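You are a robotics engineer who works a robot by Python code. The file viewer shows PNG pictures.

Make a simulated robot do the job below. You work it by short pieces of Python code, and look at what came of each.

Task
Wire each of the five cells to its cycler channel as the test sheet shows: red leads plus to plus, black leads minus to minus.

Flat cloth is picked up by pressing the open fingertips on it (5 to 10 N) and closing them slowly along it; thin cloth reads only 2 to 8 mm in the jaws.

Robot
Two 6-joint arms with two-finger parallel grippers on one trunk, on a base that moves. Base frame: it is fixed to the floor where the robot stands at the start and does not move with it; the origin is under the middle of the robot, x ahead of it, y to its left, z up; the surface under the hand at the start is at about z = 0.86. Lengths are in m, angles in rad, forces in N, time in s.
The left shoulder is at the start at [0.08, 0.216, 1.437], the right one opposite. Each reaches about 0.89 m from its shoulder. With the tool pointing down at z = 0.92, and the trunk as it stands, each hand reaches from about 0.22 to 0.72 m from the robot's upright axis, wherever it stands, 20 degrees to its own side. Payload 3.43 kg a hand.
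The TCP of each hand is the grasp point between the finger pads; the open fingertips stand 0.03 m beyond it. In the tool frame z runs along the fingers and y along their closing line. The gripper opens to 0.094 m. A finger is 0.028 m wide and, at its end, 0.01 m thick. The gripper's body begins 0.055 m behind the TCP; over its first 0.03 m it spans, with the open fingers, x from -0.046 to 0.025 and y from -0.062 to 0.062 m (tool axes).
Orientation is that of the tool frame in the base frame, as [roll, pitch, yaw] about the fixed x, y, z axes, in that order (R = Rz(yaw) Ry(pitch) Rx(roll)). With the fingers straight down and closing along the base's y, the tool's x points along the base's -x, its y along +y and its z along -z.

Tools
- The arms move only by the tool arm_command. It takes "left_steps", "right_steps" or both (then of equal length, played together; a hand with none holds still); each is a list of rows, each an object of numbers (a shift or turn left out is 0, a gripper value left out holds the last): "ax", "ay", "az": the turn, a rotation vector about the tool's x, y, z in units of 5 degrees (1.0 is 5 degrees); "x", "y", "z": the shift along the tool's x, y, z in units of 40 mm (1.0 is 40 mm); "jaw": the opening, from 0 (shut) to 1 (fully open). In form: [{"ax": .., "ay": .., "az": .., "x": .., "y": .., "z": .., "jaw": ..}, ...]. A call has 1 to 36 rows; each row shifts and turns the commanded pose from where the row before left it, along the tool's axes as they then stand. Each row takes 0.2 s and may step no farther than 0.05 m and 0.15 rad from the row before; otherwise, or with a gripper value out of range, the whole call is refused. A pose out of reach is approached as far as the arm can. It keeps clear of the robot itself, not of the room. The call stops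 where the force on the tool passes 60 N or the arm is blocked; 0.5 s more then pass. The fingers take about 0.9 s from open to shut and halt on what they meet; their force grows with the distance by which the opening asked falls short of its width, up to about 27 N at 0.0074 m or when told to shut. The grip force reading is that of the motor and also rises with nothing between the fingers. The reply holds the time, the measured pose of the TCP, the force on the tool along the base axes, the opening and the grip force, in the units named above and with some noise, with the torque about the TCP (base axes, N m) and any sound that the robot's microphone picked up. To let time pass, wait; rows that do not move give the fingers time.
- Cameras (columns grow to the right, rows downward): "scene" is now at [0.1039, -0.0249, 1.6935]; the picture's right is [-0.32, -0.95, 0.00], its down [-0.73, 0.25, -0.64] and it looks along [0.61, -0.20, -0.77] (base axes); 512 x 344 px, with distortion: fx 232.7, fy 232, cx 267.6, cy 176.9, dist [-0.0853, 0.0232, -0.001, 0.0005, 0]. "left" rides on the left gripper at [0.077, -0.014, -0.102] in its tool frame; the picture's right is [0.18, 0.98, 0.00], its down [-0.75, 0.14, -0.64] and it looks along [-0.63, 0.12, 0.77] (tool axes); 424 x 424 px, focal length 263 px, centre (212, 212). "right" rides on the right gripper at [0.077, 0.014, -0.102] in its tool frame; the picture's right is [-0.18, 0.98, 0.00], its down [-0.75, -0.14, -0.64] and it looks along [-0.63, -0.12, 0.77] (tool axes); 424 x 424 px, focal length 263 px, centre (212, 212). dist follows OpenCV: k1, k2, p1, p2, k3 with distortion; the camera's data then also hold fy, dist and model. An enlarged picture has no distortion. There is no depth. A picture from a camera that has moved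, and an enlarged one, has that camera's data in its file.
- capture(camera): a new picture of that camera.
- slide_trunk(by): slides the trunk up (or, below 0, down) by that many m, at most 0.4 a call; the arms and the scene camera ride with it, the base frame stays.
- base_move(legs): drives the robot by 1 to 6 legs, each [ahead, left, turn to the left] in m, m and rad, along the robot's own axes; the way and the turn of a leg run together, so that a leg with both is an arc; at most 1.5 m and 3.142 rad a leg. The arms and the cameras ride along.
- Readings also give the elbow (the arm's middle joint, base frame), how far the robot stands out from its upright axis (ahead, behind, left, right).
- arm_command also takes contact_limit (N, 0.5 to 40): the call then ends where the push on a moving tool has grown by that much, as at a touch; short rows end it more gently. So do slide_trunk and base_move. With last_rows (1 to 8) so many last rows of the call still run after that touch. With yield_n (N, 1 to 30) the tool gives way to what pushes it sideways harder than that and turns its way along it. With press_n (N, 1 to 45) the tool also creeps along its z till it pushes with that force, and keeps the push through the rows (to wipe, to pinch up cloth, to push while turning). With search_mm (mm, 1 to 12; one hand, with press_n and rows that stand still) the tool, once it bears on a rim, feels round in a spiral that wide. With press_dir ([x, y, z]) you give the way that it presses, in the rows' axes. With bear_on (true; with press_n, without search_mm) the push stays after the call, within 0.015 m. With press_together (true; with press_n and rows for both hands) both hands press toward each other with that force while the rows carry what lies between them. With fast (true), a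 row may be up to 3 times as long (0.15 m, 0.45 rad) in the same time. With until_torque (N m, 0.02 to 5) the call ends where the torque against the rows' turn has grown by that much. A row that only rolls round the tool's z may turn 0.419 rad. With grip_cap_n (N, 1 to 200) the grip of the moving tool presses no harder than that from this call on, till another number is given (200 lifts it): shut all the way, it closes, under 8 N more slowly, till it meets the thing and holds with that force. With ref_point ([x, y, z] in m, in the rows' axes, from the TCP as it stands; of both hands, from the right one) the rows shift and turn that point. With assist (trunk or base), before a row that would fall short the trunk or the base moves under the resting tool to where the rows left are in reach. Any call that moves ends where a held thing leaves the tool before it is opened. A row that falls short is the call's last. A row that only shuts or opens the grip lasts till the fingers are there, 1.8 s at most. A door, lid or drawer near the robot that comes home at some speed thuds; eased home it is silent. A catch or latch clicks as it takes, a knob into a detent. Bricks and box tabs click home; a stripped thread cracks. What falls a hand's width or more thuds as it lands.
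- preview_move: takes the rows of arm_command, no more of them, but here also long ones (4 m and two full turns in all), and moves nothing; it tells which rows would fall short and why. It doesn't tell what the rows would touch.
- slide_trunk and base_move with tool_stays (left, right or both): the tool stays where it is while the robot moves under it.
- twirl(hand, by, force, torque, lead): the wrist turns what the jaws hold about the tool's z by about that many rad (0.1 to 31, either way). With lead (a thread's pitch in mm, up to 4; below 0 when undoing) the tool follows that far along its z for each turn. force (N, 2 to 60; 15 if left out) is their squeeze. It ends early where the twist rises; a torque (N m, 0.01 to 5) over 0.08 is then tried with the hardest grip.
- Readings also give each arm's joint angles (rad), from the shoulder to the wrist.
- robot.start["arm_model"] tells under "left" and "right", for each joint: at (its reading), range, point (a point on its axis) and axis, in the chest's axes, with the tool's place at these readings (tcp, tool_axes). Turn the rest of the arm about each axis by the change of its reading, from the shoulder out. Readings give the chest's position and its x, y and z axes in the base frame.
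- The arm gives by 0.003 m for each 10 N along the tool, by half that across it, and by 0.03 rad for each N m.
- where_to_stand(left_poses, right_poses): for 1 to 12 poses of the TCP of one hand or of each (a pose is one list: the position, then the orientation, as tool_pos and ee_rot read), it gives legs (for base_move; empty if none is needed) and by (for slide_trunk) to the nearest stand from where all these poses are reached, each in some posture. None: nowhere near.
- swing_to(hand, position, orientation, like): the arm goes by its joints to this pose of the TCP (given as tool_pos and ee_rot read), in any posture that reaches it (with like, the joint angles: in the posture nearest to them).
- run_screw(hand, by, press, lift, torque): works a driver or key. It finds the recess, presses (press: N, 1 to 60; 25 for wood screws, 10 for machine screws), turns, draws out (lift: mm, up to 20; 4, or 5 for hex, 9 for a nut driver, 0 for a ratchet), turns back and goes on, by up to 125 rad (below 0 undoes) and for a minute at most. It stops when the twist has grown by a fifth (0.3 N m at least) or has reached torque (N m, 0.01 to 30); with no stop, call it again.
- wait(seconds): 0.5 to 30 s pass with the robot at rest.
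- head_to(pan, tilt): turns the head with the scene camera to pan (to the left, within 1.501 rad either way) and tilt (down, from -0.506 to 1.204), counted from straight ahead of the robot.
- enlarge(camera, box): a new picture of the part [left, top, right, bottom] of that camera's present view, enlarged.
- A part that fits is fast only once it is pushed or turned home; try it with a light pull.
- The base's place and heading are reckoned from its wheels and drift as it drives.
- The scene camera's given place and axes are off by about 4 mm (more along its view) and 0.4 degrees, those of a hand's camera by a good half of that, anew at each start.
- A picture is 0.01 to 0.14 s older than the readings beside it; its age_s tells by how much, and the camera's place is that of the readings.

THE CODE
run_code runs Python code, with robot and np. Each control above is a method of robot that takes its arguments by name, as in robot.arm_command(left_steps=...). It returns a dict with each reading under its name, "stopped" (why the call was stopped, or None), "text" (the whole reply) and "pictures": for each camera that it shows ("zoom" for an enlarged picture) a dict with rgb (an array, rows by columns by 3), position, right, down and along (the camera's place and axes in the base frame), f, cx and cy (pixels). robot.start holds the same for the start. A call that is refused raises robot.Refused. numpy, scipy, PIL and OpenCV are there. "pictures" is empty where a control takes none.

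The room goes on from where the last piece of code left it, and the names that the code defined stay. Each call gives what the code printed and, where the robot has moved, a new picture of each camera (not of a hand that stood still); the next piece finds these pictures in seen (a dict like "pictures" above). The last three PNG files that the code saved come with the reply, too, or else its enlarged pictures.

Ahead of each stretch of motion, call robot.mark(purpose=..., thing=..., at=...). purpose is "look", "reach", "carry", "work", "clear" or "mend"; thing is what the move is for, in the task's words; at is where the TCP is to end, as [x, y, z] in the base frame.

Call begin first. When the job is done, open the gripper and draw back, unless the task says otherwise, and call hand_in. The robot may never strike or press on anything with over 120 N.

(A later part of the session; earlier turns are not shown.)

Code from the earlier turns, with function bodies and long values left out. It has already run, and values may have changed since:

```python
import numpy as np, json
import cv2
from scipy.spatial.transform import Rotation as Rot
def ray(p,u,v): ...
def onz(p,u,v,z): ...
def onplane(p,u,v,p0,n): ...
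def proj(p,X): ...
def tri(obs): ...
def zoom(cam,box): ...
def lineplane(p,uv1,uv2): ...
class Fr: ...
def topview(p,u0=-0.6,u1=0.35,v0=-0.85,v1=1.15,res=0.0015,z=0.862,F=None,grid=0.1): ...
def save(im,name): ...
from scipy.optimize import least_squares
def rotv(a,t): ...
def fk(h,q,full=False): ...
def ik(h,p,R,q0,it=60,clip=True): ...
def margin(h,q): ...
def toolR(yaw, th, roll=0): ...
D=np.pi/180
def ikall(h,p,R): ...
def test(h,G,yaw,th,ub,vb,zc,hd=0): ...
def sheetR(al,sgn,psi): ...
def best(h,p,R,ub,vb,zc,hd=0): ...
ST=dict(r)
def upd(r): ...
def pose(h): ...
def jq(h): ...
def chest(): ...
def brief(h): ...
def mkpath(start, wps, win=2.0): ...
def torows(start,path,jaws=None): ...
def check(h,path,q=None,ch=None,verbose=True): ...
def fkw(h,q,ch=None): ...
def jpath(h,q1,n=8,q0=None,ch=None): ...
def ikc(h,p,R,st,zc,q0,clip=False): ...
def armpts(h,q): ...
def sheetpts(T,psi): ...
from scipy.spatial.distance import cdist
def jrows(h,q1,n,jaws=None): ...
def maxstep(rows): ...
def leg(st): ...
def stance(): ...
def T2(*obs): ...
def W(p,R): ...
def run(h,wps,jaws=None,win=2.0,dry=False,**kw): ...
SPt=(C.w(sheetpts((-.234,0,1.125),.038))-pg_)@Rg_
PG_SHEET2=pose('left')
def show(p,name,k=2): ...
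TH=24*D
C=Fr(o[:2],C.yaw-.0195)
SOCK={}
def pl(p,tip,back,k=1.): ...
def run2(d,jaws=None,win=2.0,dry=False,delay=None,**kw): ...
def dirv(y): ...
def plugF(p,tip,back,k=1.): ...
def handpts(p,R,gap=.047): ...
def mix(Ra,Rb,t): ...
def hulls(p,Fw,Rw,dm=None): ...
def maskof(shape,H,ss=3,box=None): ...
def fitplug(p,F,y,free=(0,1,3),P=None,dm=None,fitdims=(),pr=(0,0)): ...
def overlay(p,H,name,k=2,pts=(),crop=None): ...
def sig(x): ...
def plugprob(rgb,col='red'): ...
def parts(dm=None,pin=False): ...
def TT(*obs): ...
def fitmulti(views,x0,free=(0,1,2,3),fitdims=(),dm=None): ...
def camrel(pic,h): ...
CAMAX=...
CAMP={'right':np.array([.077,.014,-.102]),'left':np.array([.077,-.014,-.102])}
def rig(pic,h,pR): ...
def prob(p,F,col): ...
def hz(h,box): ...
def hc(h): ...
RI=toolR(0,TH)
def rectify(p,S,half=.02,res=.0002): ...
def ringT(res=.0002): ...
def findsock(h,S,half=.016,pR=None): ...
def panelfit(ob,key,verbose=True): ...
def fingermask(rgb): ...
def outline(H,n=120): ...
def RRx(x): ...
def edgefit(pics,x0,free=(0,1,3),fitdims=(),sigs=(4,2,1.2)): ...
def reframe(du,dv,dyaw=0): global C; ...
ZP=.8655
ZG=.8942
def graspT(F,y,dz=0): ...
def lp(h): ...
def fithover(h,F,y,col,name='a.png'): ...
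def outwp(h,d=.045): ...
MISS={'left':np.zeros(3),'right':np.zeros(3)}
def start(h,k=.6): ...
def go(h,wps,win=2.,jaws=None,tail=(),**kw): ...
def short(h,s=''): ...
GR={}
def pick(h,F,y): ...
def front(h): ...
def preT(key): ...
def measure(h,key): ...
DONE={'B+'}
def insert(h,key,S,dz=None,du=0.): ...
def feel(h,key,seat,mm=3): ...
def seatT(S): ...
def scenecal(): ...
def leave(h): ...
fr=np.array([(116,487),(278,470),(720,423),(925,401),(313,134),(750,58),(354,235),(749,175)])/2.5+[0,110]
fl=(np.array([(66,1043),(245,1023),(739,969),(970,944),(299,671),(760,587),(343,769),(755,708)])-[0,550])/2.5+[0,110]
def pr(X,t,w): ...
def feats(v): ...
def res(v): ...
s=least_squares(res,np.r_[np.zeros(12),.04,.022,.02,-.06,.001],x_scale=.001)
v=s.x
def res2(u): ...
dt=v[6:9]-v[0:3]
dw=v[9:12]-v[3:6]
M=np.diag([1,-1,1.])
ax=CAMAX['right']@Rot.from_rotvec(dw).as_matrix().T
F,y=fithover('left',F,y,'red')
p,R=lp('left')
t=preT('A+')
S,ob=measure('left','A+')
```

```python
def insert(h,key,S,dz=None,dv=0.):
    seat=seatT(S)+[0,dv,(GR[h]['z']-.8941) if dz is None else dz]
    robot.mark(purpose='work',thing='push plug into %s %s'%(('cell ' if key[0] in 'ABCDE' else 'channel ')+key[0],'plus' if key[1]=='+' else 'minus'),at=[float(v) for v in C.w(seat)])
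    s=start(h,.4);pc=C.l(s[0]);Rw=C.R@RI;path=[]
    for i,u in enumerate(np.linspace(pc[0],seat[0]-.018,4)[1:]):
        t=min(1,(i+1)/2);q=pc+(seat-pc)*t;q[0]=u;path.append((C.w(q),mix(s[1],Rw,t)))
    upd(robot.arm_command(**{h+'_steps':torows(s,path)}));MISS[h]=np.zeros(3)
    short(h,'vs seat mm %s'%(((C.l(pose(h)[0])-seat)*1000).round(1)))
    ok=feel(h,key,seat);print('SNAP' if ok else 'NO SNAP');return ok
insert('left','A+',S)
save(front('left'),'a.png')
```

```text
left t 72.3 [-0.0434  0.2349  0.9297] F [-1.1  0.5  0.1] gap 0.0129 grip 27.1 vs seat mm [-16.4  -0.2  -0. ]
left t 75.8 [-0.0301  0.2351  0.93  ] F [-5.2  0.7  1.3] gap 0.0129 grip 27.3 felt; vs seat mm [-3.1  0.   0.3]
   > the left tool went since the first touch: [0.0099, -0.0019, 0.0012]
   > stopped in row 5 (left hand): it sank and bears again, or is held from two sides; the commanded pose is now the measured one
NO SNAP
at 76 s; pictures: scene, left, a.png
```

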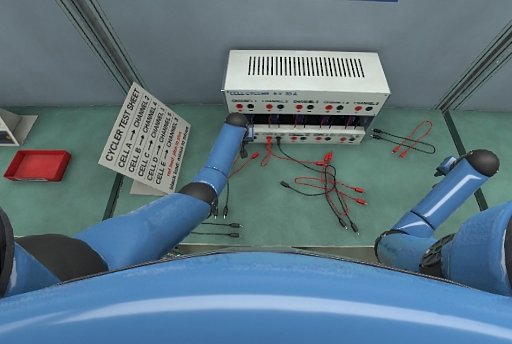

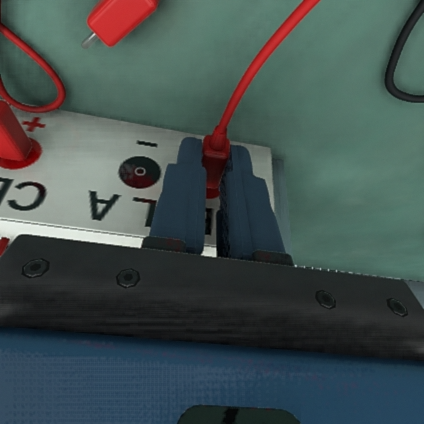

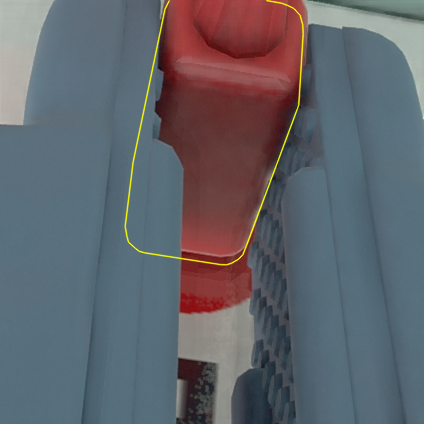

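```python
def press(h,key,n=22,rows=5):
    p,R=pose(h);u0=C.l(p)
    upd(robot.arm_command(**{h+'_steps':[dict(x=0.)]*rows},press_n=n,press_dir=[float(v) for v in R.T@C.R@[1,0,0]]))
    short(h,'pressed; went mm %s T %s'%(((C.l(pose(h)[0])-u0)*1000).round(1),(np.array(ST[h+'_wrist_torque'])@C.R).round(2)))
    if 'snap' in ST['text']: DONE.add(key);return True
    return False
print(press('left','A+'))
save(front('left'),'a.png')
```

```text
left t 77.1 [-0.0259  0.2347  0.9287] F [-17.2   0.5   5. ] gap 0.0129 grip 27.0 pressed; went mm [ 4.2 -0.5 -1.3] T [ 0.05  0.19 -0.04]
   > heard: snap
True
at 77 s; pictures: scene, right, left, a.png
```

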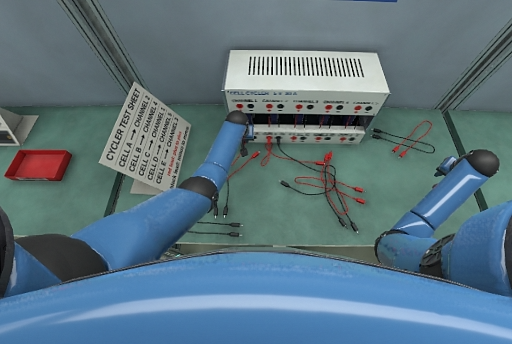

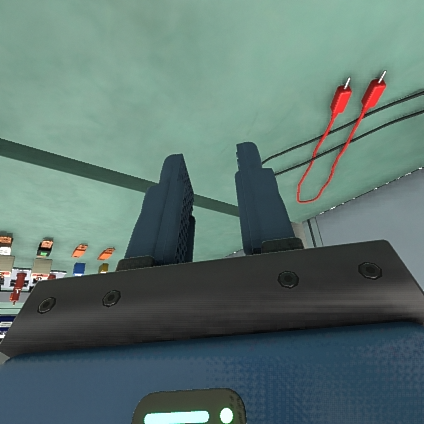

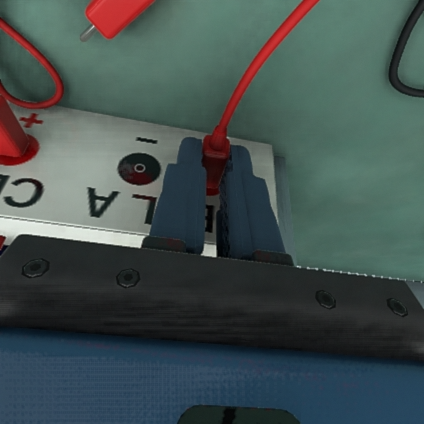

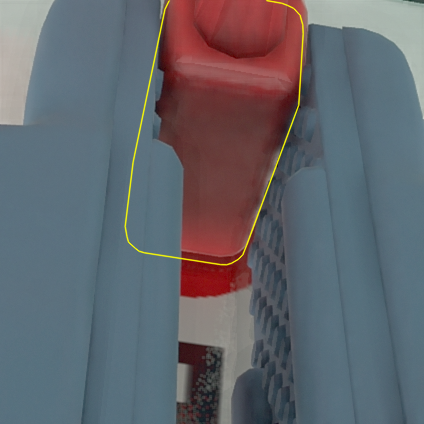

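```python
def feel(h,key,seat,mm=3):
    p,R=pose(h);upd(robot.arm_command(**{h+'_steps':[dict(x=0.)]*5},press_n=22,search_mm=mm,press_dir=[float(v) for v in R.T@C.R@[1,0,0]]))
    short(h,'felt; vs seat mm %s'%(((C.l(pose(h)[0])-seat)*1000).round(1)))
    if 'snap' in ST['text']: DONE.add(key);return True
    if C.l(pose(h)[0])[0]>seat[0]-.007: return press(h,key,24)
    return False
def scenefit(F,y,col,name=None,z=.867):
    c=robot.capture(camera='scene')['pictures']['scene'];F0=np.array([F[0],F[1],z]);uv=proj(c,C.w(F0))[0]
    zz=zoom('scene',[int(uv[0]-40),int(uv[1]-27),int(uv[0]+40),int(uv[1]+27)])
    x,_,q,H=fitplug(zz,F0,y,P=prob(zz,F0,col));print('scene plug',x[:3],round(x[3]/D,1),round(q,2))
    if name: overlay(zz,H,name,1)
    return x[:3],x[3]
c=hc('left');tip=C.l(onz(c,84,39,ZP));print(tip)
F,y=scenefit(tip-dirv(-46*D)*.013,-46*D,'red','b.png')
F=tip-dirv(y)*.013
robot.mark(purpose='clear',thing='red plug in cell A plus',at=[float(v) for v in outwp('left')[0]])
leave('left')
ph,Rh=graspT(F,y,.05)
robot.mark(purpose='reach',thing='other plug of the red lead from cell A',at=[float(v) for v in C.w(graspT(F,y)[0])])
go('left',[outwp('left',.035),(*W(ph+[0,0,.008],mix(RI,Rh,.8)),.015,.11),(*W(ph,Rh),.01)],win=1.5)
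F,y=fithover('left',F,y,'red')
```

```text
[-0.0479  0.164   0.8655]
scene plug [-0.0545  0.181   0.867 ] -46.3 0.98
left t 78.2 [-0.0273  0.2344  0.9285] F [ 0.8 -0.7  0. ] gap 0.028 grip 0.1 
left t 80.8 [-0.0784  0.1955  0.9442] F [-0.6  0.1 -0.3] gap 0.028 grip 0.1 rows 11 margin 0.79 miss [ 0.1  0.3 -0. ]
plug [-0.0552  0.171   0.8655] yaw -46.3 moved [ 0.0016 -0.0025] -0.0 fill 1.00 edge 0.48
at 81 s; pictures: scene, right, left, b.png, a.png
```

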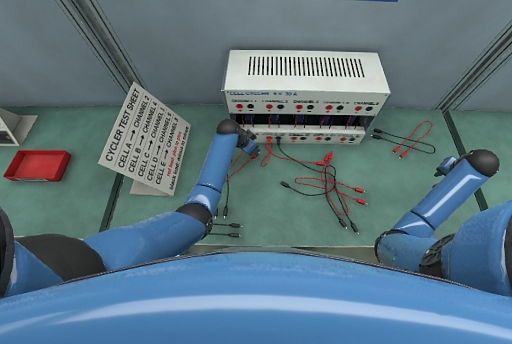

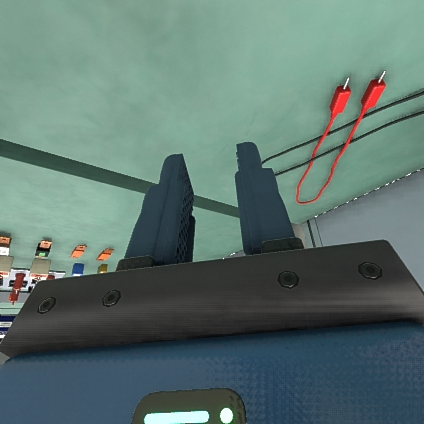

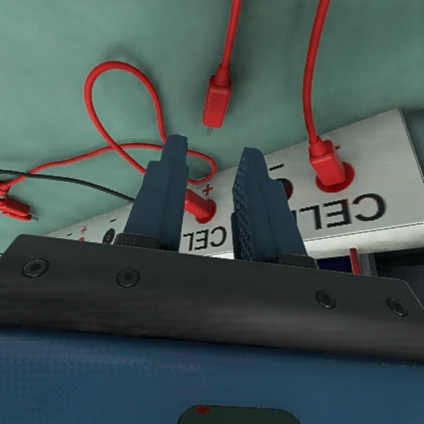

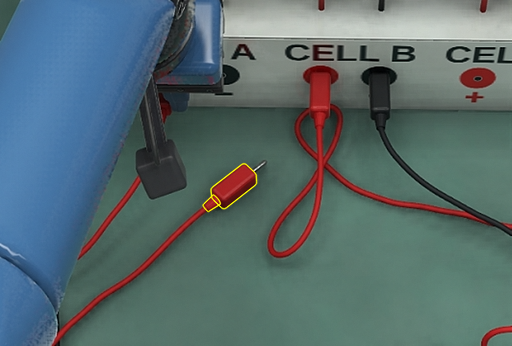

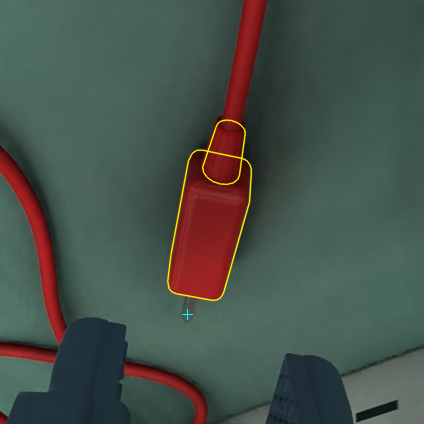

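```python
pick('left',F,y)
p,R=lp('left');t=preT('2+')
robot.mark(purpose='carry',thing='red lead from cell A to channel 2 plus',at=[float(v) for v in C.w(seatT(SOCK['2+']))])
go('left',[(*W(p+[-.012,.005,.05],R),.02),(*W(t+[-.03,.015,-.03],RI),.03),(*W(t,RI),.015)])
S,ob=measure('left','2+')
save(np.hstack([GR['left']['img']['rgb'],front('left')]),'a.png')
```

```text
left t 83.0 [-0.0754  0.1927  0.8938] F [-0.1  1.2  0.6] gap 0.013 grip 27.2 rows 7 margin 0.81 miss [-1.2  0.7  0.4]
left t 86.3 [-0.0653  0.1289  1.1262] F [-1.3  0.5 -0.8] gap 0.013 grip 26.9 rows 14 margin 0.35 miss [ 2.3 -0.9 -0.5]
{'1+': 0.88, '1-': 0.86, '2+': 0.34, '2-': 0.86, '3+': 0.88}
panel 2+ ['1+', '1-', '2-', '3+'] socket [-0.0003  0.1255  1.0982] off [-0.0003 -0.0025  0.0002] yaw 0.0014 roll 0.0015 rms mm 0.12
at 87 s; pictures: scene, left, a.png
```

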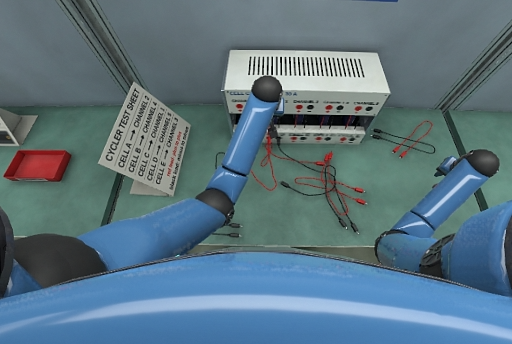

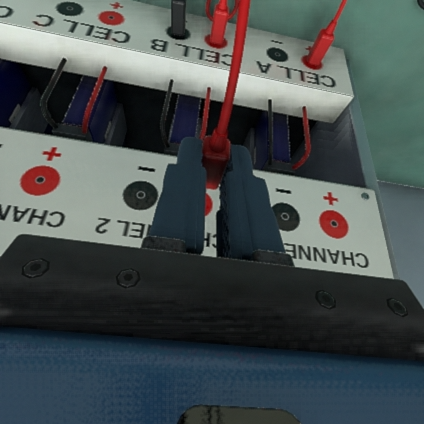

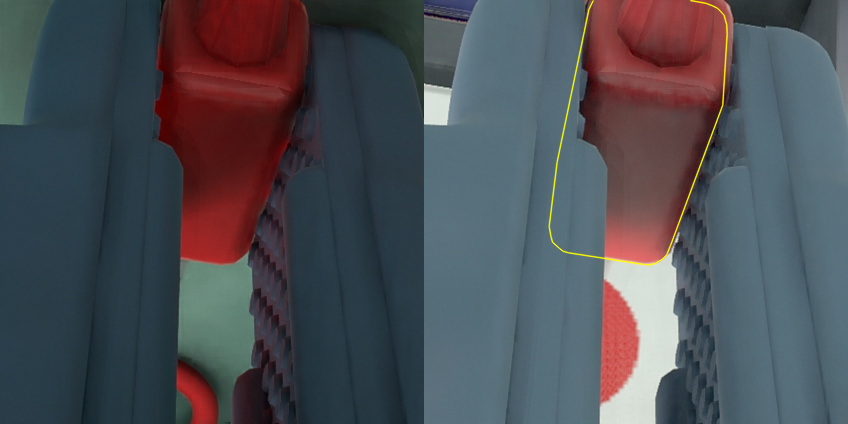

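```python
insert('left','2+',S)
save(front('left'),'a.png')
```

```text
left t 87.5 [-0.0464  0.1266  1.125 ] F [-0.7  0.3 -0.2] gap 0.013 grip 26.9 vs seat mm [-19.    1.   -0.6]
left t 96.7 [-0.0266  0.1267  1.1251] F [-8.9 -0.4  1.1] gap 0.013 grip 27.1 felt; vs seat mm [ 0.8  1.2 -0.5]
   > the left tool went since the first touch: [0.0131, -0.0024, 0.001]
   > stopped in row 5 (left hand): it sank and bears again, or is held from two sides; the commanded pose is now the measured one
left t 97.8 [-0.0263  0.1267  1.1255] F [-22.8   1.2   4.9] gap 0.013 grip 27.4 pressed; went mm [ 0.3 -0.   0.4] T [-0.    0.29  0.04]
NO SNAP
at 98 s; pictures: scene, right, left, a.png
```

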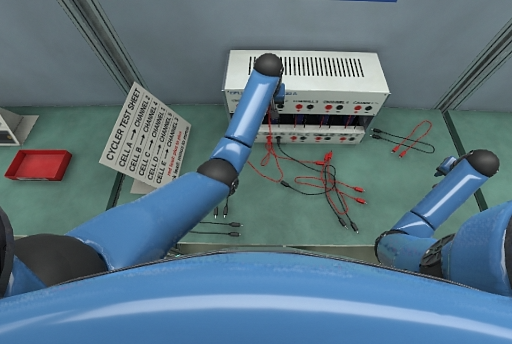

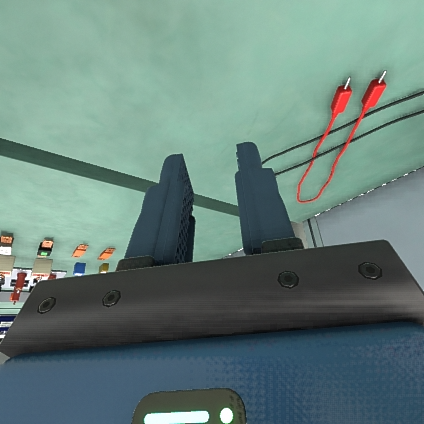

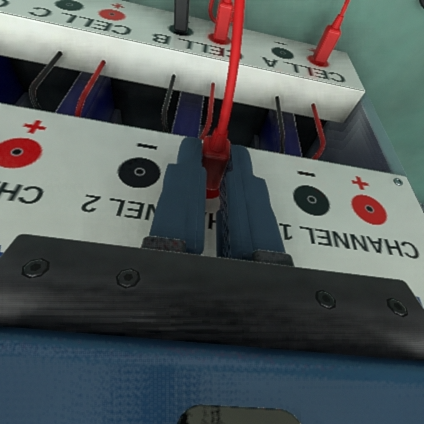

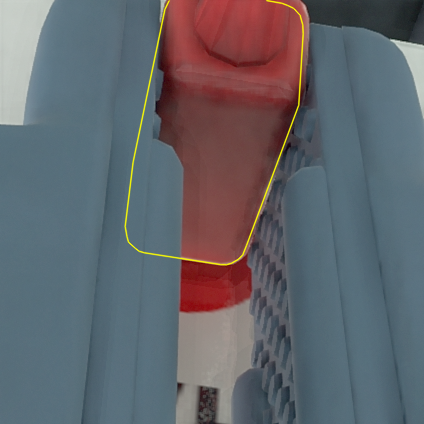

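```python
robot.mark(purpose='mend',thing='red plug in channel 2 plus, not yet home',at=[float(v) for v in pose('left')[0]])
p,R=pose('left');f=(np.array(ST['left_force'])@C.R)
upd(robot.arm_command(left_steps=torows((p,R),[(p+C.R@[-.013,0,0],R)])+[dict(jaw=.22)]));short('left')
p,R=pose('left');tg=C.w((-.0315,.1267,1.1255))
upd(robot.arm_command(left_steps=torows((p,R),[(tg,C.R@RI)])+[dict(jaw=0)]));short('left')
a=front('left')
print(press('left','2+',22,6))
save(np.hstack([a,front('left')]),'a.png')
```

```text
left t 99.5 [-0.0279  0.1288  1.1249] F [-0.7 -0.5  0.1] gap 0.0209 grip 0.1 
left t 100.4 [-0.0328  0.1258  1.1242] F [-2.4  1.8  1.3] gap 0.0133 grip 27.0 
left t 101.8 [-0.0281  0.1267  1.1246] F [-17.    2.5   2.1] gap 0.0133 grip 26.8 pressed; went mm [4.7 1.  0.4] T [0.09 0.46 0.04]
   > heard: snap
True
at 102 s; pictures: scene, left, a.png
```

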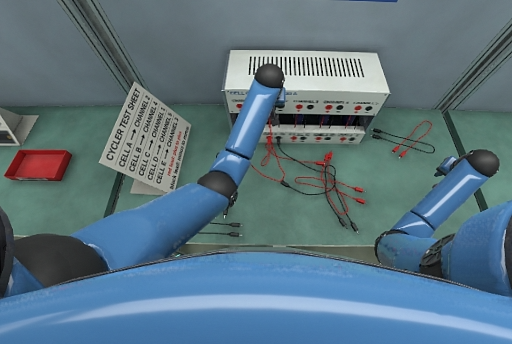

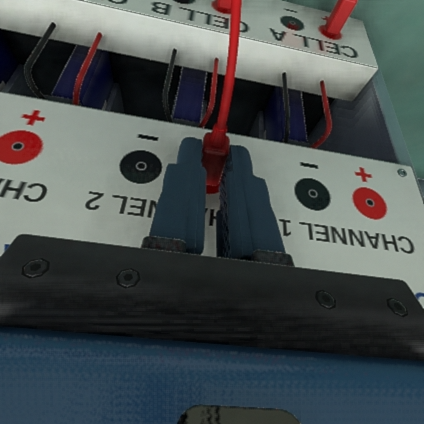

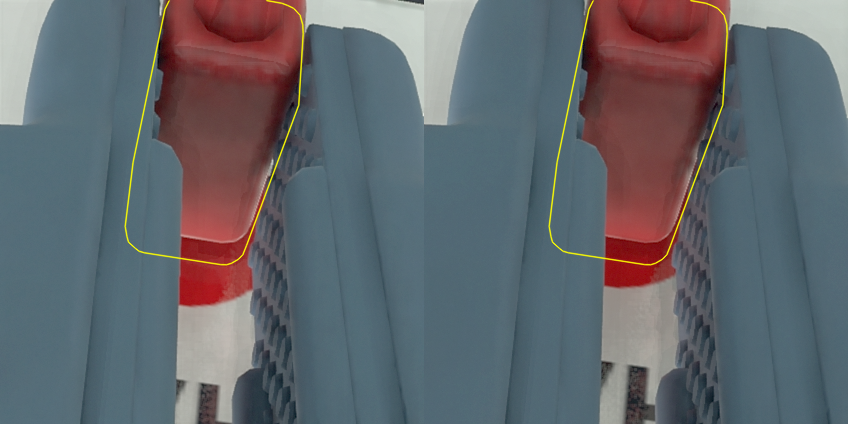

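```python
BACK=.0355
def seatT(S): return np.array(S)+[-.0315,0,.0277]
def front(h):
    z=hz(h,[172,135,252,215]);p,R=pose(h);Fw=p+R@(RI.T@np.array([.0365,0,-.028]))
    z['rgb']=(255*(z['rgb']/255.)**.6).astype(np.uint8)
    return overlay(z,hulls(z,Fw,R@RI.T)[:1],None,.8)
z=zoom('scene',[308,160,348,200]);z['rgb']=(255*(z['rgb']/255.)**.7).astype(np.uint8);show(z,'a.png',2.5)
```

```text
at 102 s; pictures: a.png
```

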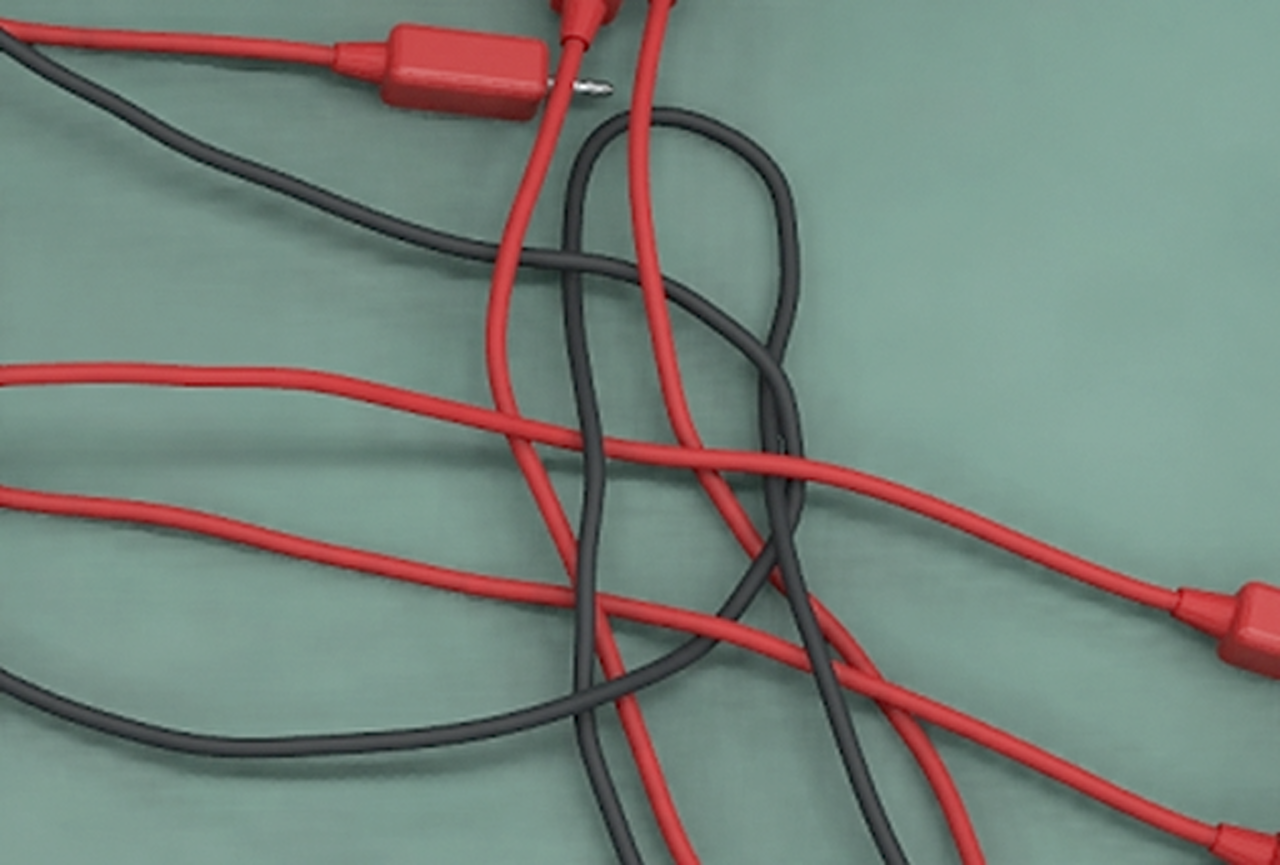

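```python
def tst(h,F,yaw,st,zc,dz=0):
    p,R=graspT(F,yaw*D,dz) if len(F)==2 or F[2]<.88 else (np.array(F),RI)
    Rb=Rot.from_euler('z',st[2]).as_matrix();s=ikall(h,Rb.T@(p-np.array([st[0],st[1],zc])),Rb.T@R)
    if not s:return None
    q=max(s,key=lambda q:margin(h,q).min());return round(float(margin(h,q).min()),2),round(float(q[5]),1)
def g3(F): return np.array([F[0],F[1],ZP])
tasks=[('left','Lb2a',g3((-.344,.296)),177),('left','Lb2b',g3((-.346,.331)),183),('left','Lb1a',g3((-.384,.235)),-93),('left','Lb1b',g3((-.42,.236)),-93),
('left','Rb2',g3((-.385,-.195)),-152),('right','Rb2',g3((-.385,-.195)),-152),('left','Rb2a',g3((-.36,-.155)),-147),('right','Rr2',g3((-.255,-.27)),-105),('right','Rr2b',g3((-.295,-.27)),-108),('right','b1',g3((-.215,.08)),52),('left','b1',g3((-.215,.08)),52),
('right','Kr',g3((-.05,-.44)),133),('right','Kb',g3((.035,-.355)),75),
('left','A-',seatT(SOCK['A-']),0),('left','C-',seatT(SOCK['C-']),0),('left','D-',seatT(SOCK['D-']),0),('right','C+',seatT(SOCK['C+']),0),('right','E-',seatT(SOCK['E-']),0),('left','1+',seatT(SOCK['1+']),0),('right','3+',seatT(SOCK['3+']),0),('right','5-',preT('5-')-[.04,0,0],0),('left','2-',preT('2-')-[.04,0,0],0)]
print(stance())
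for h,nm,F_,yaw in tasks:
    print(h,nm,[tst(h,F_,yaw,st,zc) for st in[(-.655,-.07,0)] for zc in(1.5,1.42,1.35)],'| here',tst(h,F_,yaw,stance(),1.5))
```

```text
[-0.6843  0.1272  0.0142]
left Lb2a [(0.13, 2.7), None, None] | here None
left Lb2b [(0.15, 2.7), None, None] | here None
left Lb1a [(0.18, -2.4), None, None] | here (0.48, -1.7)
left Lb1b [(0.16, -2.5), None, None] | here (0.5, -1.7)
left Rb2 [(0.4, -1.9), (0.16, -1.8), None] | here None
right Rb2 [None, None, None] | here (0.16, 2.5)
left Rb2a [(0.37, -1.9), (0.14, -1.8), None] | here None
right Rr2 [(0.27, 2.2), (0.03, 2.1), None] | here (0.47, 1.7)
right Rr2b [(0.23, 2.2), None, None] | here (0.45, 1.7)
right b1 [(0.94, -0.2), (0.68, -0.2), (0.47, -0.1)] | here (0.81, -0.7)
left b1 [(0.55, 1.5), (0.32, 1.3), (0.12, 1.3)] | here (0.55, 1.8)
right Kr [None, None, None] | here None
right Kb [None, None, (0.46, -1.6)] | here None
left A- [(0.89, -0.1), (0.64, -0.1), (0.43, -0.1)] | here (0.89, 0.3)
left C- [(0.91, 0.4), (0.66, 0.3), (0.45, 0.3)] | here None
left D- [(0.73, 0.6), (0.71, 0.6), (0.51, 0.5)] | here None
right C+ [(0.55, 0.7), (0.74, 0.6), (0.53, 0.6)] | here (0.95, 0.2)
right E- [(0.89, 0.1), (0.64, 0.1), (0.44, 0.1)] | here (0.93, -0.3)
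left 1+ [(0.31, -0.2), (0.1, -0.1), None] | here (0.37, 0.2)
right 3+ [(0.41, 0.5), (0.22, 0.5), (0.08, 0.5)] | here (0.36, 0.2)
right 5- [(0.21, 0.1), None, None] | here (0.25, -0.3)
left 2- [(0.21, 0.1), None, None] | here (0.3, 0.5)
at 102 s; pictures: none, as the robot has not moved
```

```python
tg=(-.25,.35,1.07);Rt=toolR(75*D,TH)
wps=[outwp('left',.04),(*W((-.12,.2,1.15),toolR(15*D,TH)),.035),(*W(tg,Rt),.035)]
path,_=mkpath(pose('left'),wps);qs,es=check('left',path);assert es.max()<.001
SPk=C.l(SPt@PG_SHEET2[1].T+PG_SHEET2[0]);cp,cR=chest()
print(min(cdist(C.l(armpts('left',q)@cR.T+cp),SPk).min() for q in qs))
robot.mark(purpose='clear',thing='red plug in channel 2 plus',at=[float(v) for v in C.w(tg)])
leave('left');go('left',wps)
stM=(-.655,-.07,0.)
robot.mark(purpose='reach',thing='black lead for cell A minus',at=[float(v) for v in C.w((-.31,.295,ZG))])
upd(robot.base_move(legs=[leg(stM)]));short('left');print(stance())
S5=robot.capture(camera='scene')['pictures']['scene']
Zs=zoom('scene',[150,85,350,245]);show(Zs,'b.png',2.2)
```

```text
left rows 16 max err 0.0002 min margins [1.43 1.19 0.54 2.4  0.   1.68] max dq 0.12 end q [-0.24  0.04  2.03 -0.46 -2.01  1.32]
0.36706248914372036
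left t 103.1 [-0.0305  0.1253  1.1229] F [-0.2  0.2  0.4] gap 0.0278 grip 0.0 
left t 106.8 [-0.2526  0.3496  1.071 ] F [-0.  -0.5 -1. ] gap 0.0278 grip 0.1 rows 16 margin 0.00 miss [ 2.6  0.4 -1. ]
left t 108.8 [-0.2174  0.1444  1.0696] F [-0.1  1.3  0.1] gap 0.0278 grip 0.1 
[-0.6561 -0.0731  0.0012]
at 109 s; pictures: scene, right, left, b.png
```

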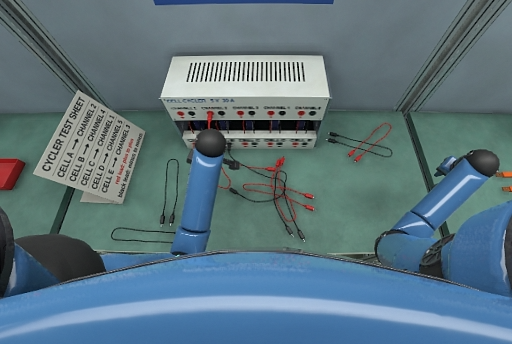

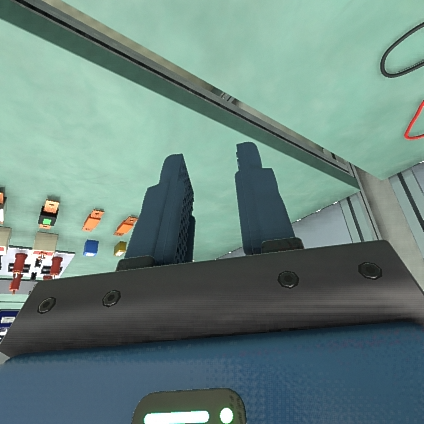

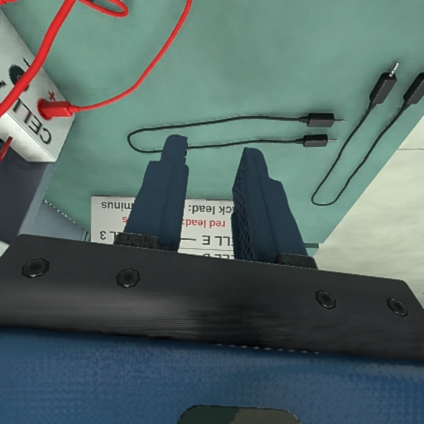

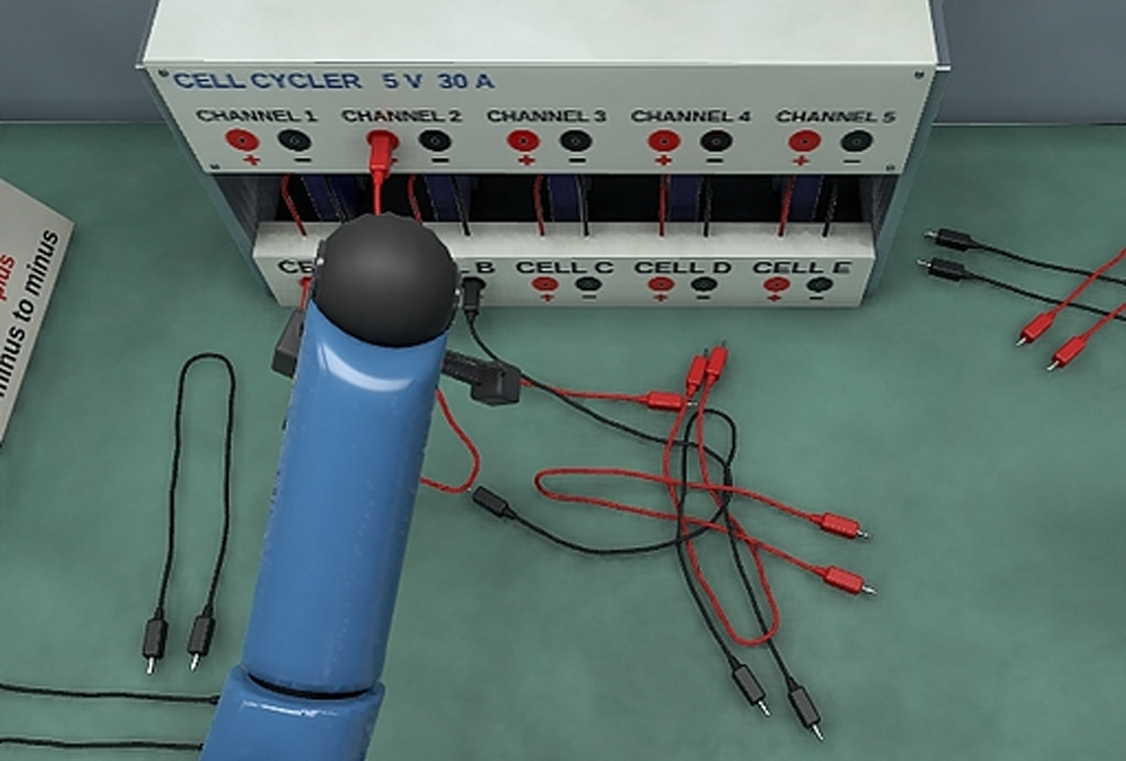

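```python
ob=scenecal();print({k:(o['X']-SOCK[k]).round(4)[1:] for k,o in ob.items()})
a,y=pl(Zs,(194,668),(209,606),2.2)[:2]
F,y=scenefit(a-dirv(y)*.014,y,'black');y=y%(2*np.pi)
ph,Rh=graspT(F,y,.04)
def dry(h,wps):
    path,_=mkpath(pose(h),wps);return check(h,path)
wps=[(*W((-.26,.24,1.0),toolR(125*D,TH)),.035),(*W(ph+[0,0,.008],toolR(y-8*D,TH)),.03),(*W(ph,Rh),.015)]
_=dry('left',wps)
```

```text
{'1+': array([ 0.0065, -0.0009]), '1-': array([ 0.0066, -0.0007]), '2-': array([ 0.0064, -0.0004]), 'C+': array([0.0059, 0.0005]), '3+': array([ 0.0064, -0.0005]), 'C-': array([ 0.006, -0.   ]), '3-': array([ 0.0064, -0.0005]), 'D+': array([ 0.0059, -0.    ]), '4+': array([ 0.0062, -0.0005]), 'D-': array([0.006 , 0.0003]), '4-': array([ 0.0061, -0.0006]), '5+': array([ 0.0061, -0.0003]), 'E-': array([0.0057, 0.0004]), '5-': array([ 0.0059, -0.0003])}
scene plug [-0.3387  0.3005  0.867 ] 180.5 0.53
left rows 17 max err 0.0121 min margins [1.45 1.17 0.53 2.4  0.   0.31] max dq 0.1 end q [ 0.41  0.09  1.54 -0.18 -2.01  2.69]
at 109 s; pictures: 271_zoom.png, 273_zoom.png, 275_zoom.png
```

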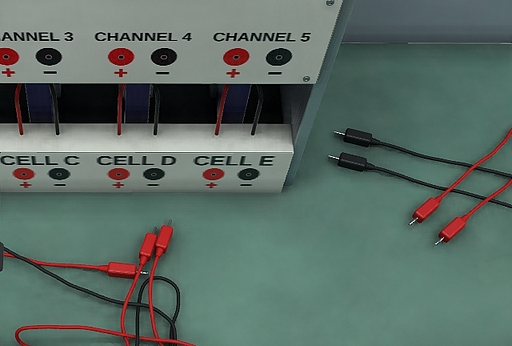

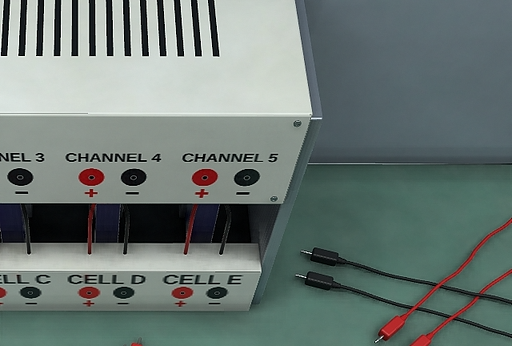

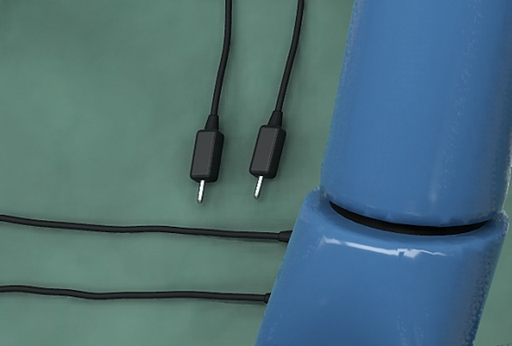

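```python
def prob(p,F,col):
    f=cv2.GaussianBlur(p['rgb'].astype(np.float32),(0,0),.6)+4
    R,G,B=f[...,0],f[...,1],f[...,2];gr=(G-R)/G
    isf=((B-G)/G>.06)&((B-R)/B>.2)
    if col=='red': P=sig(((R-G)/(R+G)-.13)/.03)
    else:
        tb=(gr>.14)&~isf;g0=np.median(gr[tb]);l0=np.median(G[tb])
        P=np.maximum(sig((.6*g0-gr)/.02),sig((.3*l0-G)/3))*sig((.15-(R-G)/(R+G))/.03)*sig((1.05*l0-G)/6)
    P[isf]=0.
    k=int(p['f']*.0058/np.linalg.norm(C.w(F)-p['position']))|1
    P=cv2.morphologyEx(P,cv2.MORPH_OPEN,cv2.getStructuringElement(cv2.MORPH_ELLIPSE,(k,k)))
    P[isf]=0.5
    return P
SOFF=np.array([0,-.006,0])
F,y=scenefit(a-dirv(y)*.014,y,'black','a.png');y=y%(2*np.pi);F=F+SOFF
ph,Rh=graspT(F,y,.035);Rh=toolR(y,TH-7*D)
wps=[(*W((-.24,.24,.99),toolR(120*D,TH-7*D)),.035),(*W(ph+[0,0,.008],toolR(y-8*D,TH-8*D)),.03),(*W(ph,Rh),.015)]
qs,es=dry('left',wps);print(qs[:,4].round(2))
```

```text
scene plug [-0.3404  0.3013  0.867 ] 176.6 0.83
left rows 16 max err 0.0010 min margins [1.46 1.15 0.53 2.41 0.   0.36] max dq 0.1 end q [ 0.41  0.01  1.64 -0.15 -1.91  2.64]
[-2.01 -2.01 -2.   -1.99 -1.98 -1.96 -1.95 -1.95 -1.94 -1.94 -1.94 -1.93
 -1.92 -1.91 -1.91 -1.91]
at 109 s; pictures: a.png
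```

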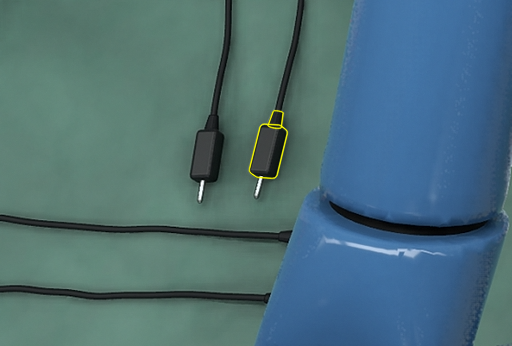

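```python
wps[0]=(*W((-.25,.255,.985),toolR(120*D,TH-8*D)),.035)
go('left',wps)
F,y=fithover('left',F,y,'black')
```

```text
left t 113.0 [-0.3077  0.2897  0.9309] F [ 0.9 -0.3 -0.1] gap 0.0278 grip 0.1 rows 16 margin 0.00 miss [ 2.8  3.6 -1.7]
plug [-0.3453  0.2947  0.8655] yaw 176.1 moved [-0.0049 -0.0007] -0.4 fill 0.80 edge 0.56
at 113 s; pictures: scene, right, left, a.png
```

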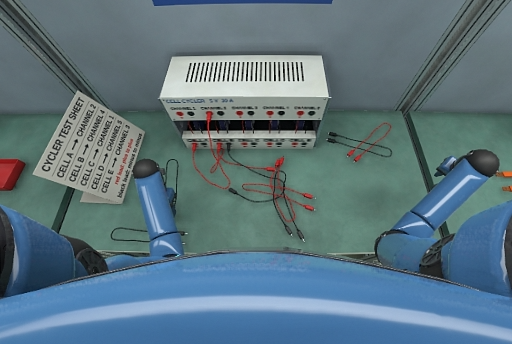

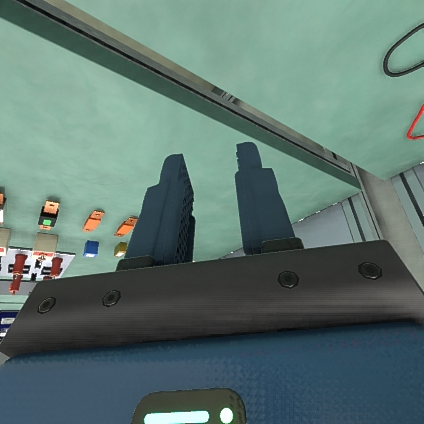

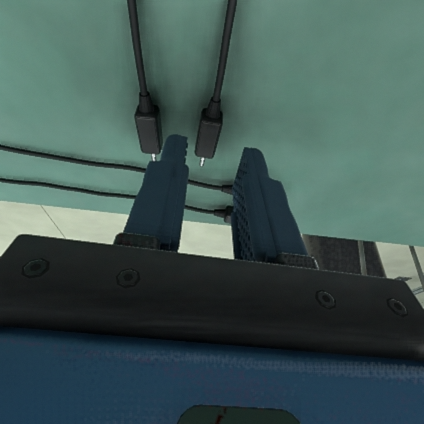

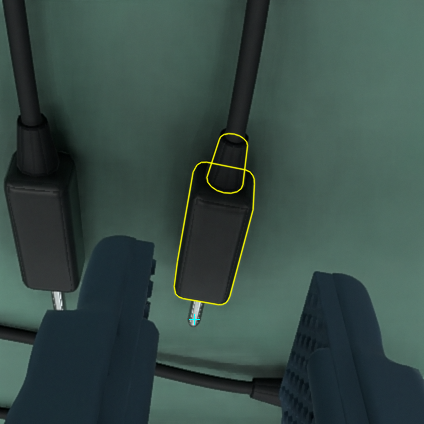

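```python
MISS['left']=np.zeros(3)
pick('left',F,y)
p,R=lp('left');t=preT('A-')
robot.mark(purpose='carry',thing='black lead to cell A minus',at=[float(v) for v in C.w(seatT(SOCK['A-']))])
go('left',[(*W(p+[.005,0,.03],toolR(y-5*D,TH-6*D)),.015),(*W((-.25,.265,.96),toolR(115*D,TH-4*D)),.03),(*W((-.18,.225,.965),toolR(50*D,TH)),.03),(*W(t+[-.04,0,.02],RI),.03),(*W(t,RI),.015)])
def measure(h,key,extra=()):
    row=[k for k in SOCK if (k[0] in 'ABCDE')==(key[0] in 'ABCDE') and abs(SOCK[k][1]-SOCK[key][1])<.19 and k not in DONE]+list(extra)
    ob={k:findsock(h,SOCK[k],half=.015) for k in row}
    print({k:round(o['score'],2) for k,o in ob.items() if o})
    ob={k:o for k,o in ob.items() if o and o['score']>.7}
    if not ob: return None,ob
    S,x=panelfit(ob,key);return S,ob
S,ob=measure('left','A-')
save(front('left'),'a.png')
```

```text
left t 115.0 [-0.308   0.2914  0.8934] F [ 0.  -0.6  0.4] gap 0.0128 grip 26.7 rows 6 margin 0.08 miss [-1.9  0.8  0.8]
left t 121.3 [-0.0673  0.1952  0.9293] F [-0.5 -0.1 -0.1] gap 0.0128 grip 27.2 rows 30 margin 0.12 miss [-0.2  0.8  0.4]
{'A-': 0.44}
at 121 s; pictures: scene, left, a.png
```

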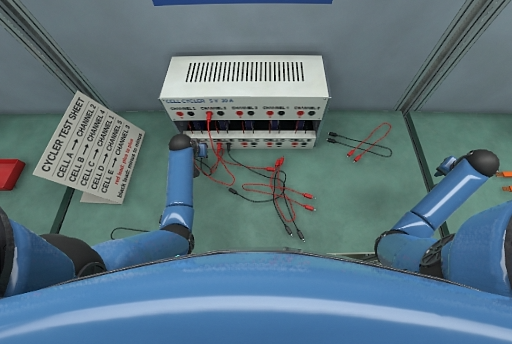

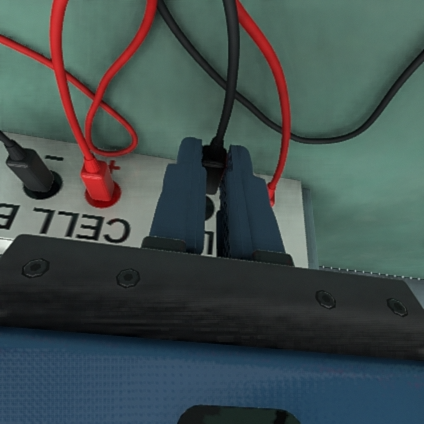

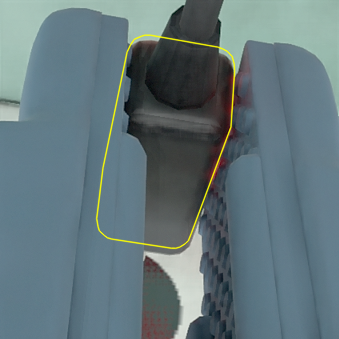

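```python
def finddisc(h,S,half=.024,res=.0002):
    c=hc(h);uv=proj(c,C.w(S))[0]
    if not(5<uv[0]<419 and 5<uv[1]<419): return None
    x0=int(np.clip(uv[0]-50,0,324));y0=int(np.clip(uv[1]-50,0,324));z=hz(h,[x0,y0,x0+100,y0+100])
    im,a=rectify(z,S,half,res);f=cv2.GaussianBlur(im.astype(np.float32),(0,0),1.0);G=f[...,1]
    mx=f.max(2);sat=(mx-f.min(2))/(mx+1);valid=cv2.erode((im.sum(2)>0).astype(np.uint8),np.ones((9,9),np.uint8))>0
    L=np.percentile(G[(sat<.16)&valid],85) if ((sat<.16)&valid).any() else 150
    pan=((sat<.2)&(G>.55*L)&valid).astype(np.float32);fm=fingermask(im)
    dark=((G<.5*L)&valid&(fm==0)).astype(np.float32)
    r=.012/res;n=int(r)+8;yy,xx=np.mgrid[-n:n+1,-n:n+1];rr=np.hypot(xx,yy)
    an=np.linspace(0,2*np.pi,120,endpoint=False);cs=np.stack([np.cos(an),np.sin(an)],1)
    def sm(A,P): return cv2.remap(A,P[None,:,0].astype(np.float32),P[None,:,1].astype(np.float32),cv2.INTER_LINEAR)[0]
    N=len(a);best=(0,None)
    for cx in range(N//2-50,N//2+51,3):
        for cy in range(N//2-50,N//2+51,3):
            s=(sm(pan,np.array([cx,cy])+cs*(r+4))*sm(dark,np.array([cx,cy])+cs*(r-4))).sum()
            if s>best[0]:best=(s,np.array([cx,cy],float))
    if best[1] is None: return None
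    c0=best[1]
    for it in range(3):
        ok=sm(pan,c0+cs*(r+6))*sm(dark,c0+cs*(r-6))>.9
        if ok.sum()<12:return None
        t=np.arange(-6,6.1,.5);prof=np.array([sm(G,c0+cs*(r+k)) for k in t]).T[ok]
        pr_=np.clip((prof-prof[:,:1])/(prof[:,-1:]-prof[:,:1]),0,1);e=r+6.25-pr_.sum(1)*.5
        P=c0+cs[ok]*e[:,None]
        s=least_squares(lambda v:np.r_[np.linalg.norm(P-v[:2],axis=1)-v[2],(v[2]-r)*1.0],np.r_[c0,r],loss='soft_l1',f_scale=.5);c0=s.x[:2]
    X=np.array([S[0],S[1]+np.interp(c0[0],np.arange(N),a),S[2]+np.interp(c0[1],np.arange(N),a)])
    im=im.copy()
    for q in P: cv2.circle(im,tuple(int(v) for v in q),1,(255,255,0),-1)
    return dict(X=X,o=C.l(z['position']),score=.7+.3*ok.mean() if ok.mean()>.2 else .5,im=im,frac=ok.mean(),r=s.x[2]*res)
def measure(h,key):
    row=[k for k in SOCK if (k[0] in 'ABCDE')==(key[0] in 'ABCDE') and abs(SOCK[k][1]-SOCK[key][1])<.16]
    ob={}
    for k in row:
        o=None if k in DONE else findsock(h,SOCK[k],half=.015)
        if not o or o['score']<.75: o=finddisc(h,SOCK[k])
        if o and o['score']>.7: ob[k]=o
    print({k:((o['X']-SOCK[k])[1:]*1000).round(1).tolist()+[round(float(o.get('frac',-1)),2)] for k,o in ob.items()})
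    if not ob: return None,ob
    S,x=panelfit(ob,key);return S,ob
S,ob=measure('left','A-')
print([o.get('r') for o in ob.values()])
save(np.hstack([cv2.resize(o['im'],(200,200)) for o in ob.values()]),'a.png')
```

```text
{'A-': [-1.5, 0.4, 0.33], 'B+': [-1.8, 0.3, 0.72], 'B-': [-1.9, 0.3, 0.49]}
panel A- ['A-', 'B+', 'B-'] socket [-0.0005  0.1944  0.9027] off [-0.0005 -0.0016  0.0007] yaw -0.0013 roll 0.0007 rms mm 0.02
[np.float64(0.011848355155182852), np.float64(0.012057200071957588), np.float64(0.012120320011459622)]
at 121 s; pictures: a.png
```

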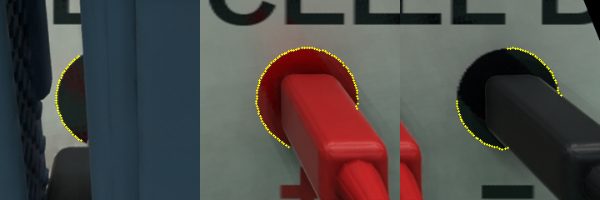

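```python
insert('left','A-',S)
a=front('left');Zs=zoom('scene',[120,150,240,250]);show(Zs,'b.png',1.3);save(a,'a.png')
```

```text
left t 122.3 [-0.0482  0.1942  0.9294] F [-0.  -0.3  0.9] gap 0.0128 grip 27.4 vs seat mm [-16.2  -0.2  -0.3]
left t 126.9 [-0.0313  0.1939  0.929 ] F [-8.1  1.6  4.2] gap 0.0128 grip 27.3 felt; vs seat mm [ 0.7 -0.5 -0.7]
   > the left tool went since the first touch: [0.0145, -0.0032, -0.0005]
   > heard: snap
   > stopped in row 5 (left hand): it sank and bears again, or is held from two sides; the commanded pose is now the measured one
SNAP
at 127 s; pictures: scene, left, b.png, a.png
```

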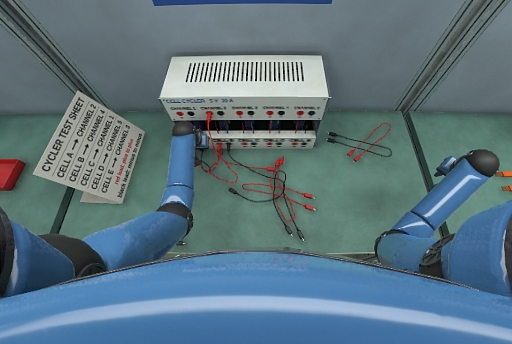

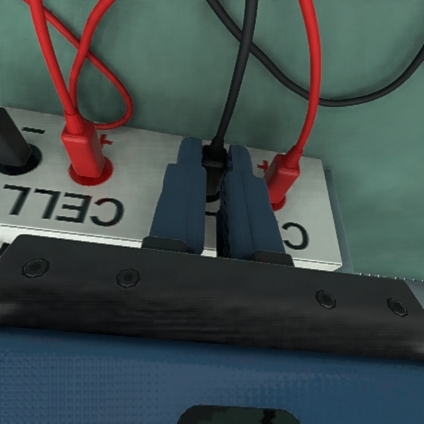

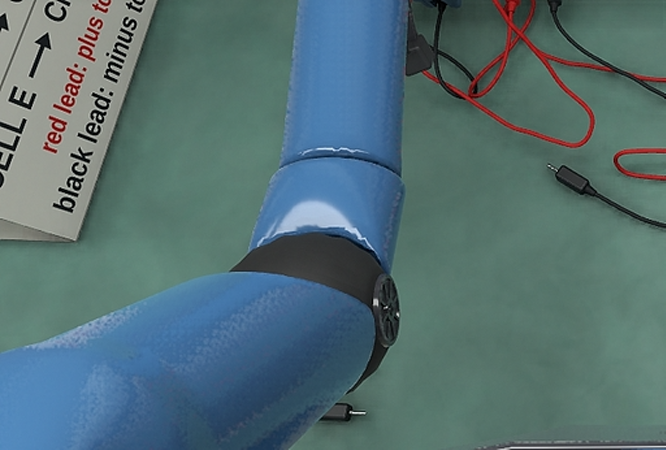

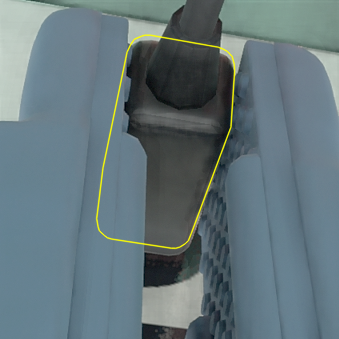

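```python
robot.mark(purpose='clear',thing='black plug in cell A minus',at=[float(v) for v in outwp('left')[0]])
leave('left')
robot.mark(purpose='reach',thing='other plug of the black lead from cell A',at=[float(v) for v in C.w((-.3,.33,ZG))])
go('left',[outwp('left',.045),(*W((-.14,.23,.995),toolR(35*D,TH)),.03),(*W((-.22,.24,1.0),toolR(105*D,TH-6*D)),.03)])
c=hc('left');save(topview(c,u0=-.47,u1=.02,v0=.15,v1=.6,res=.0008,z=ZP,grid=.05),'a.png')
```

```text
left t 128.7 [-0.0328  0.1942  0.9264] F [ 0.5  0.4 -0.4] gap 0.0277 grip 0.0 
left t 133.2 [-0.2213  0.2392  1.001 ] F [-0.2 -0.5 -0.1] gap 0.0277 grip 0.0 rows 19 margin 0.11 miss [ 1.3  0.8 -1. ]
at 133 s; pictures: scene, left, a.png
```

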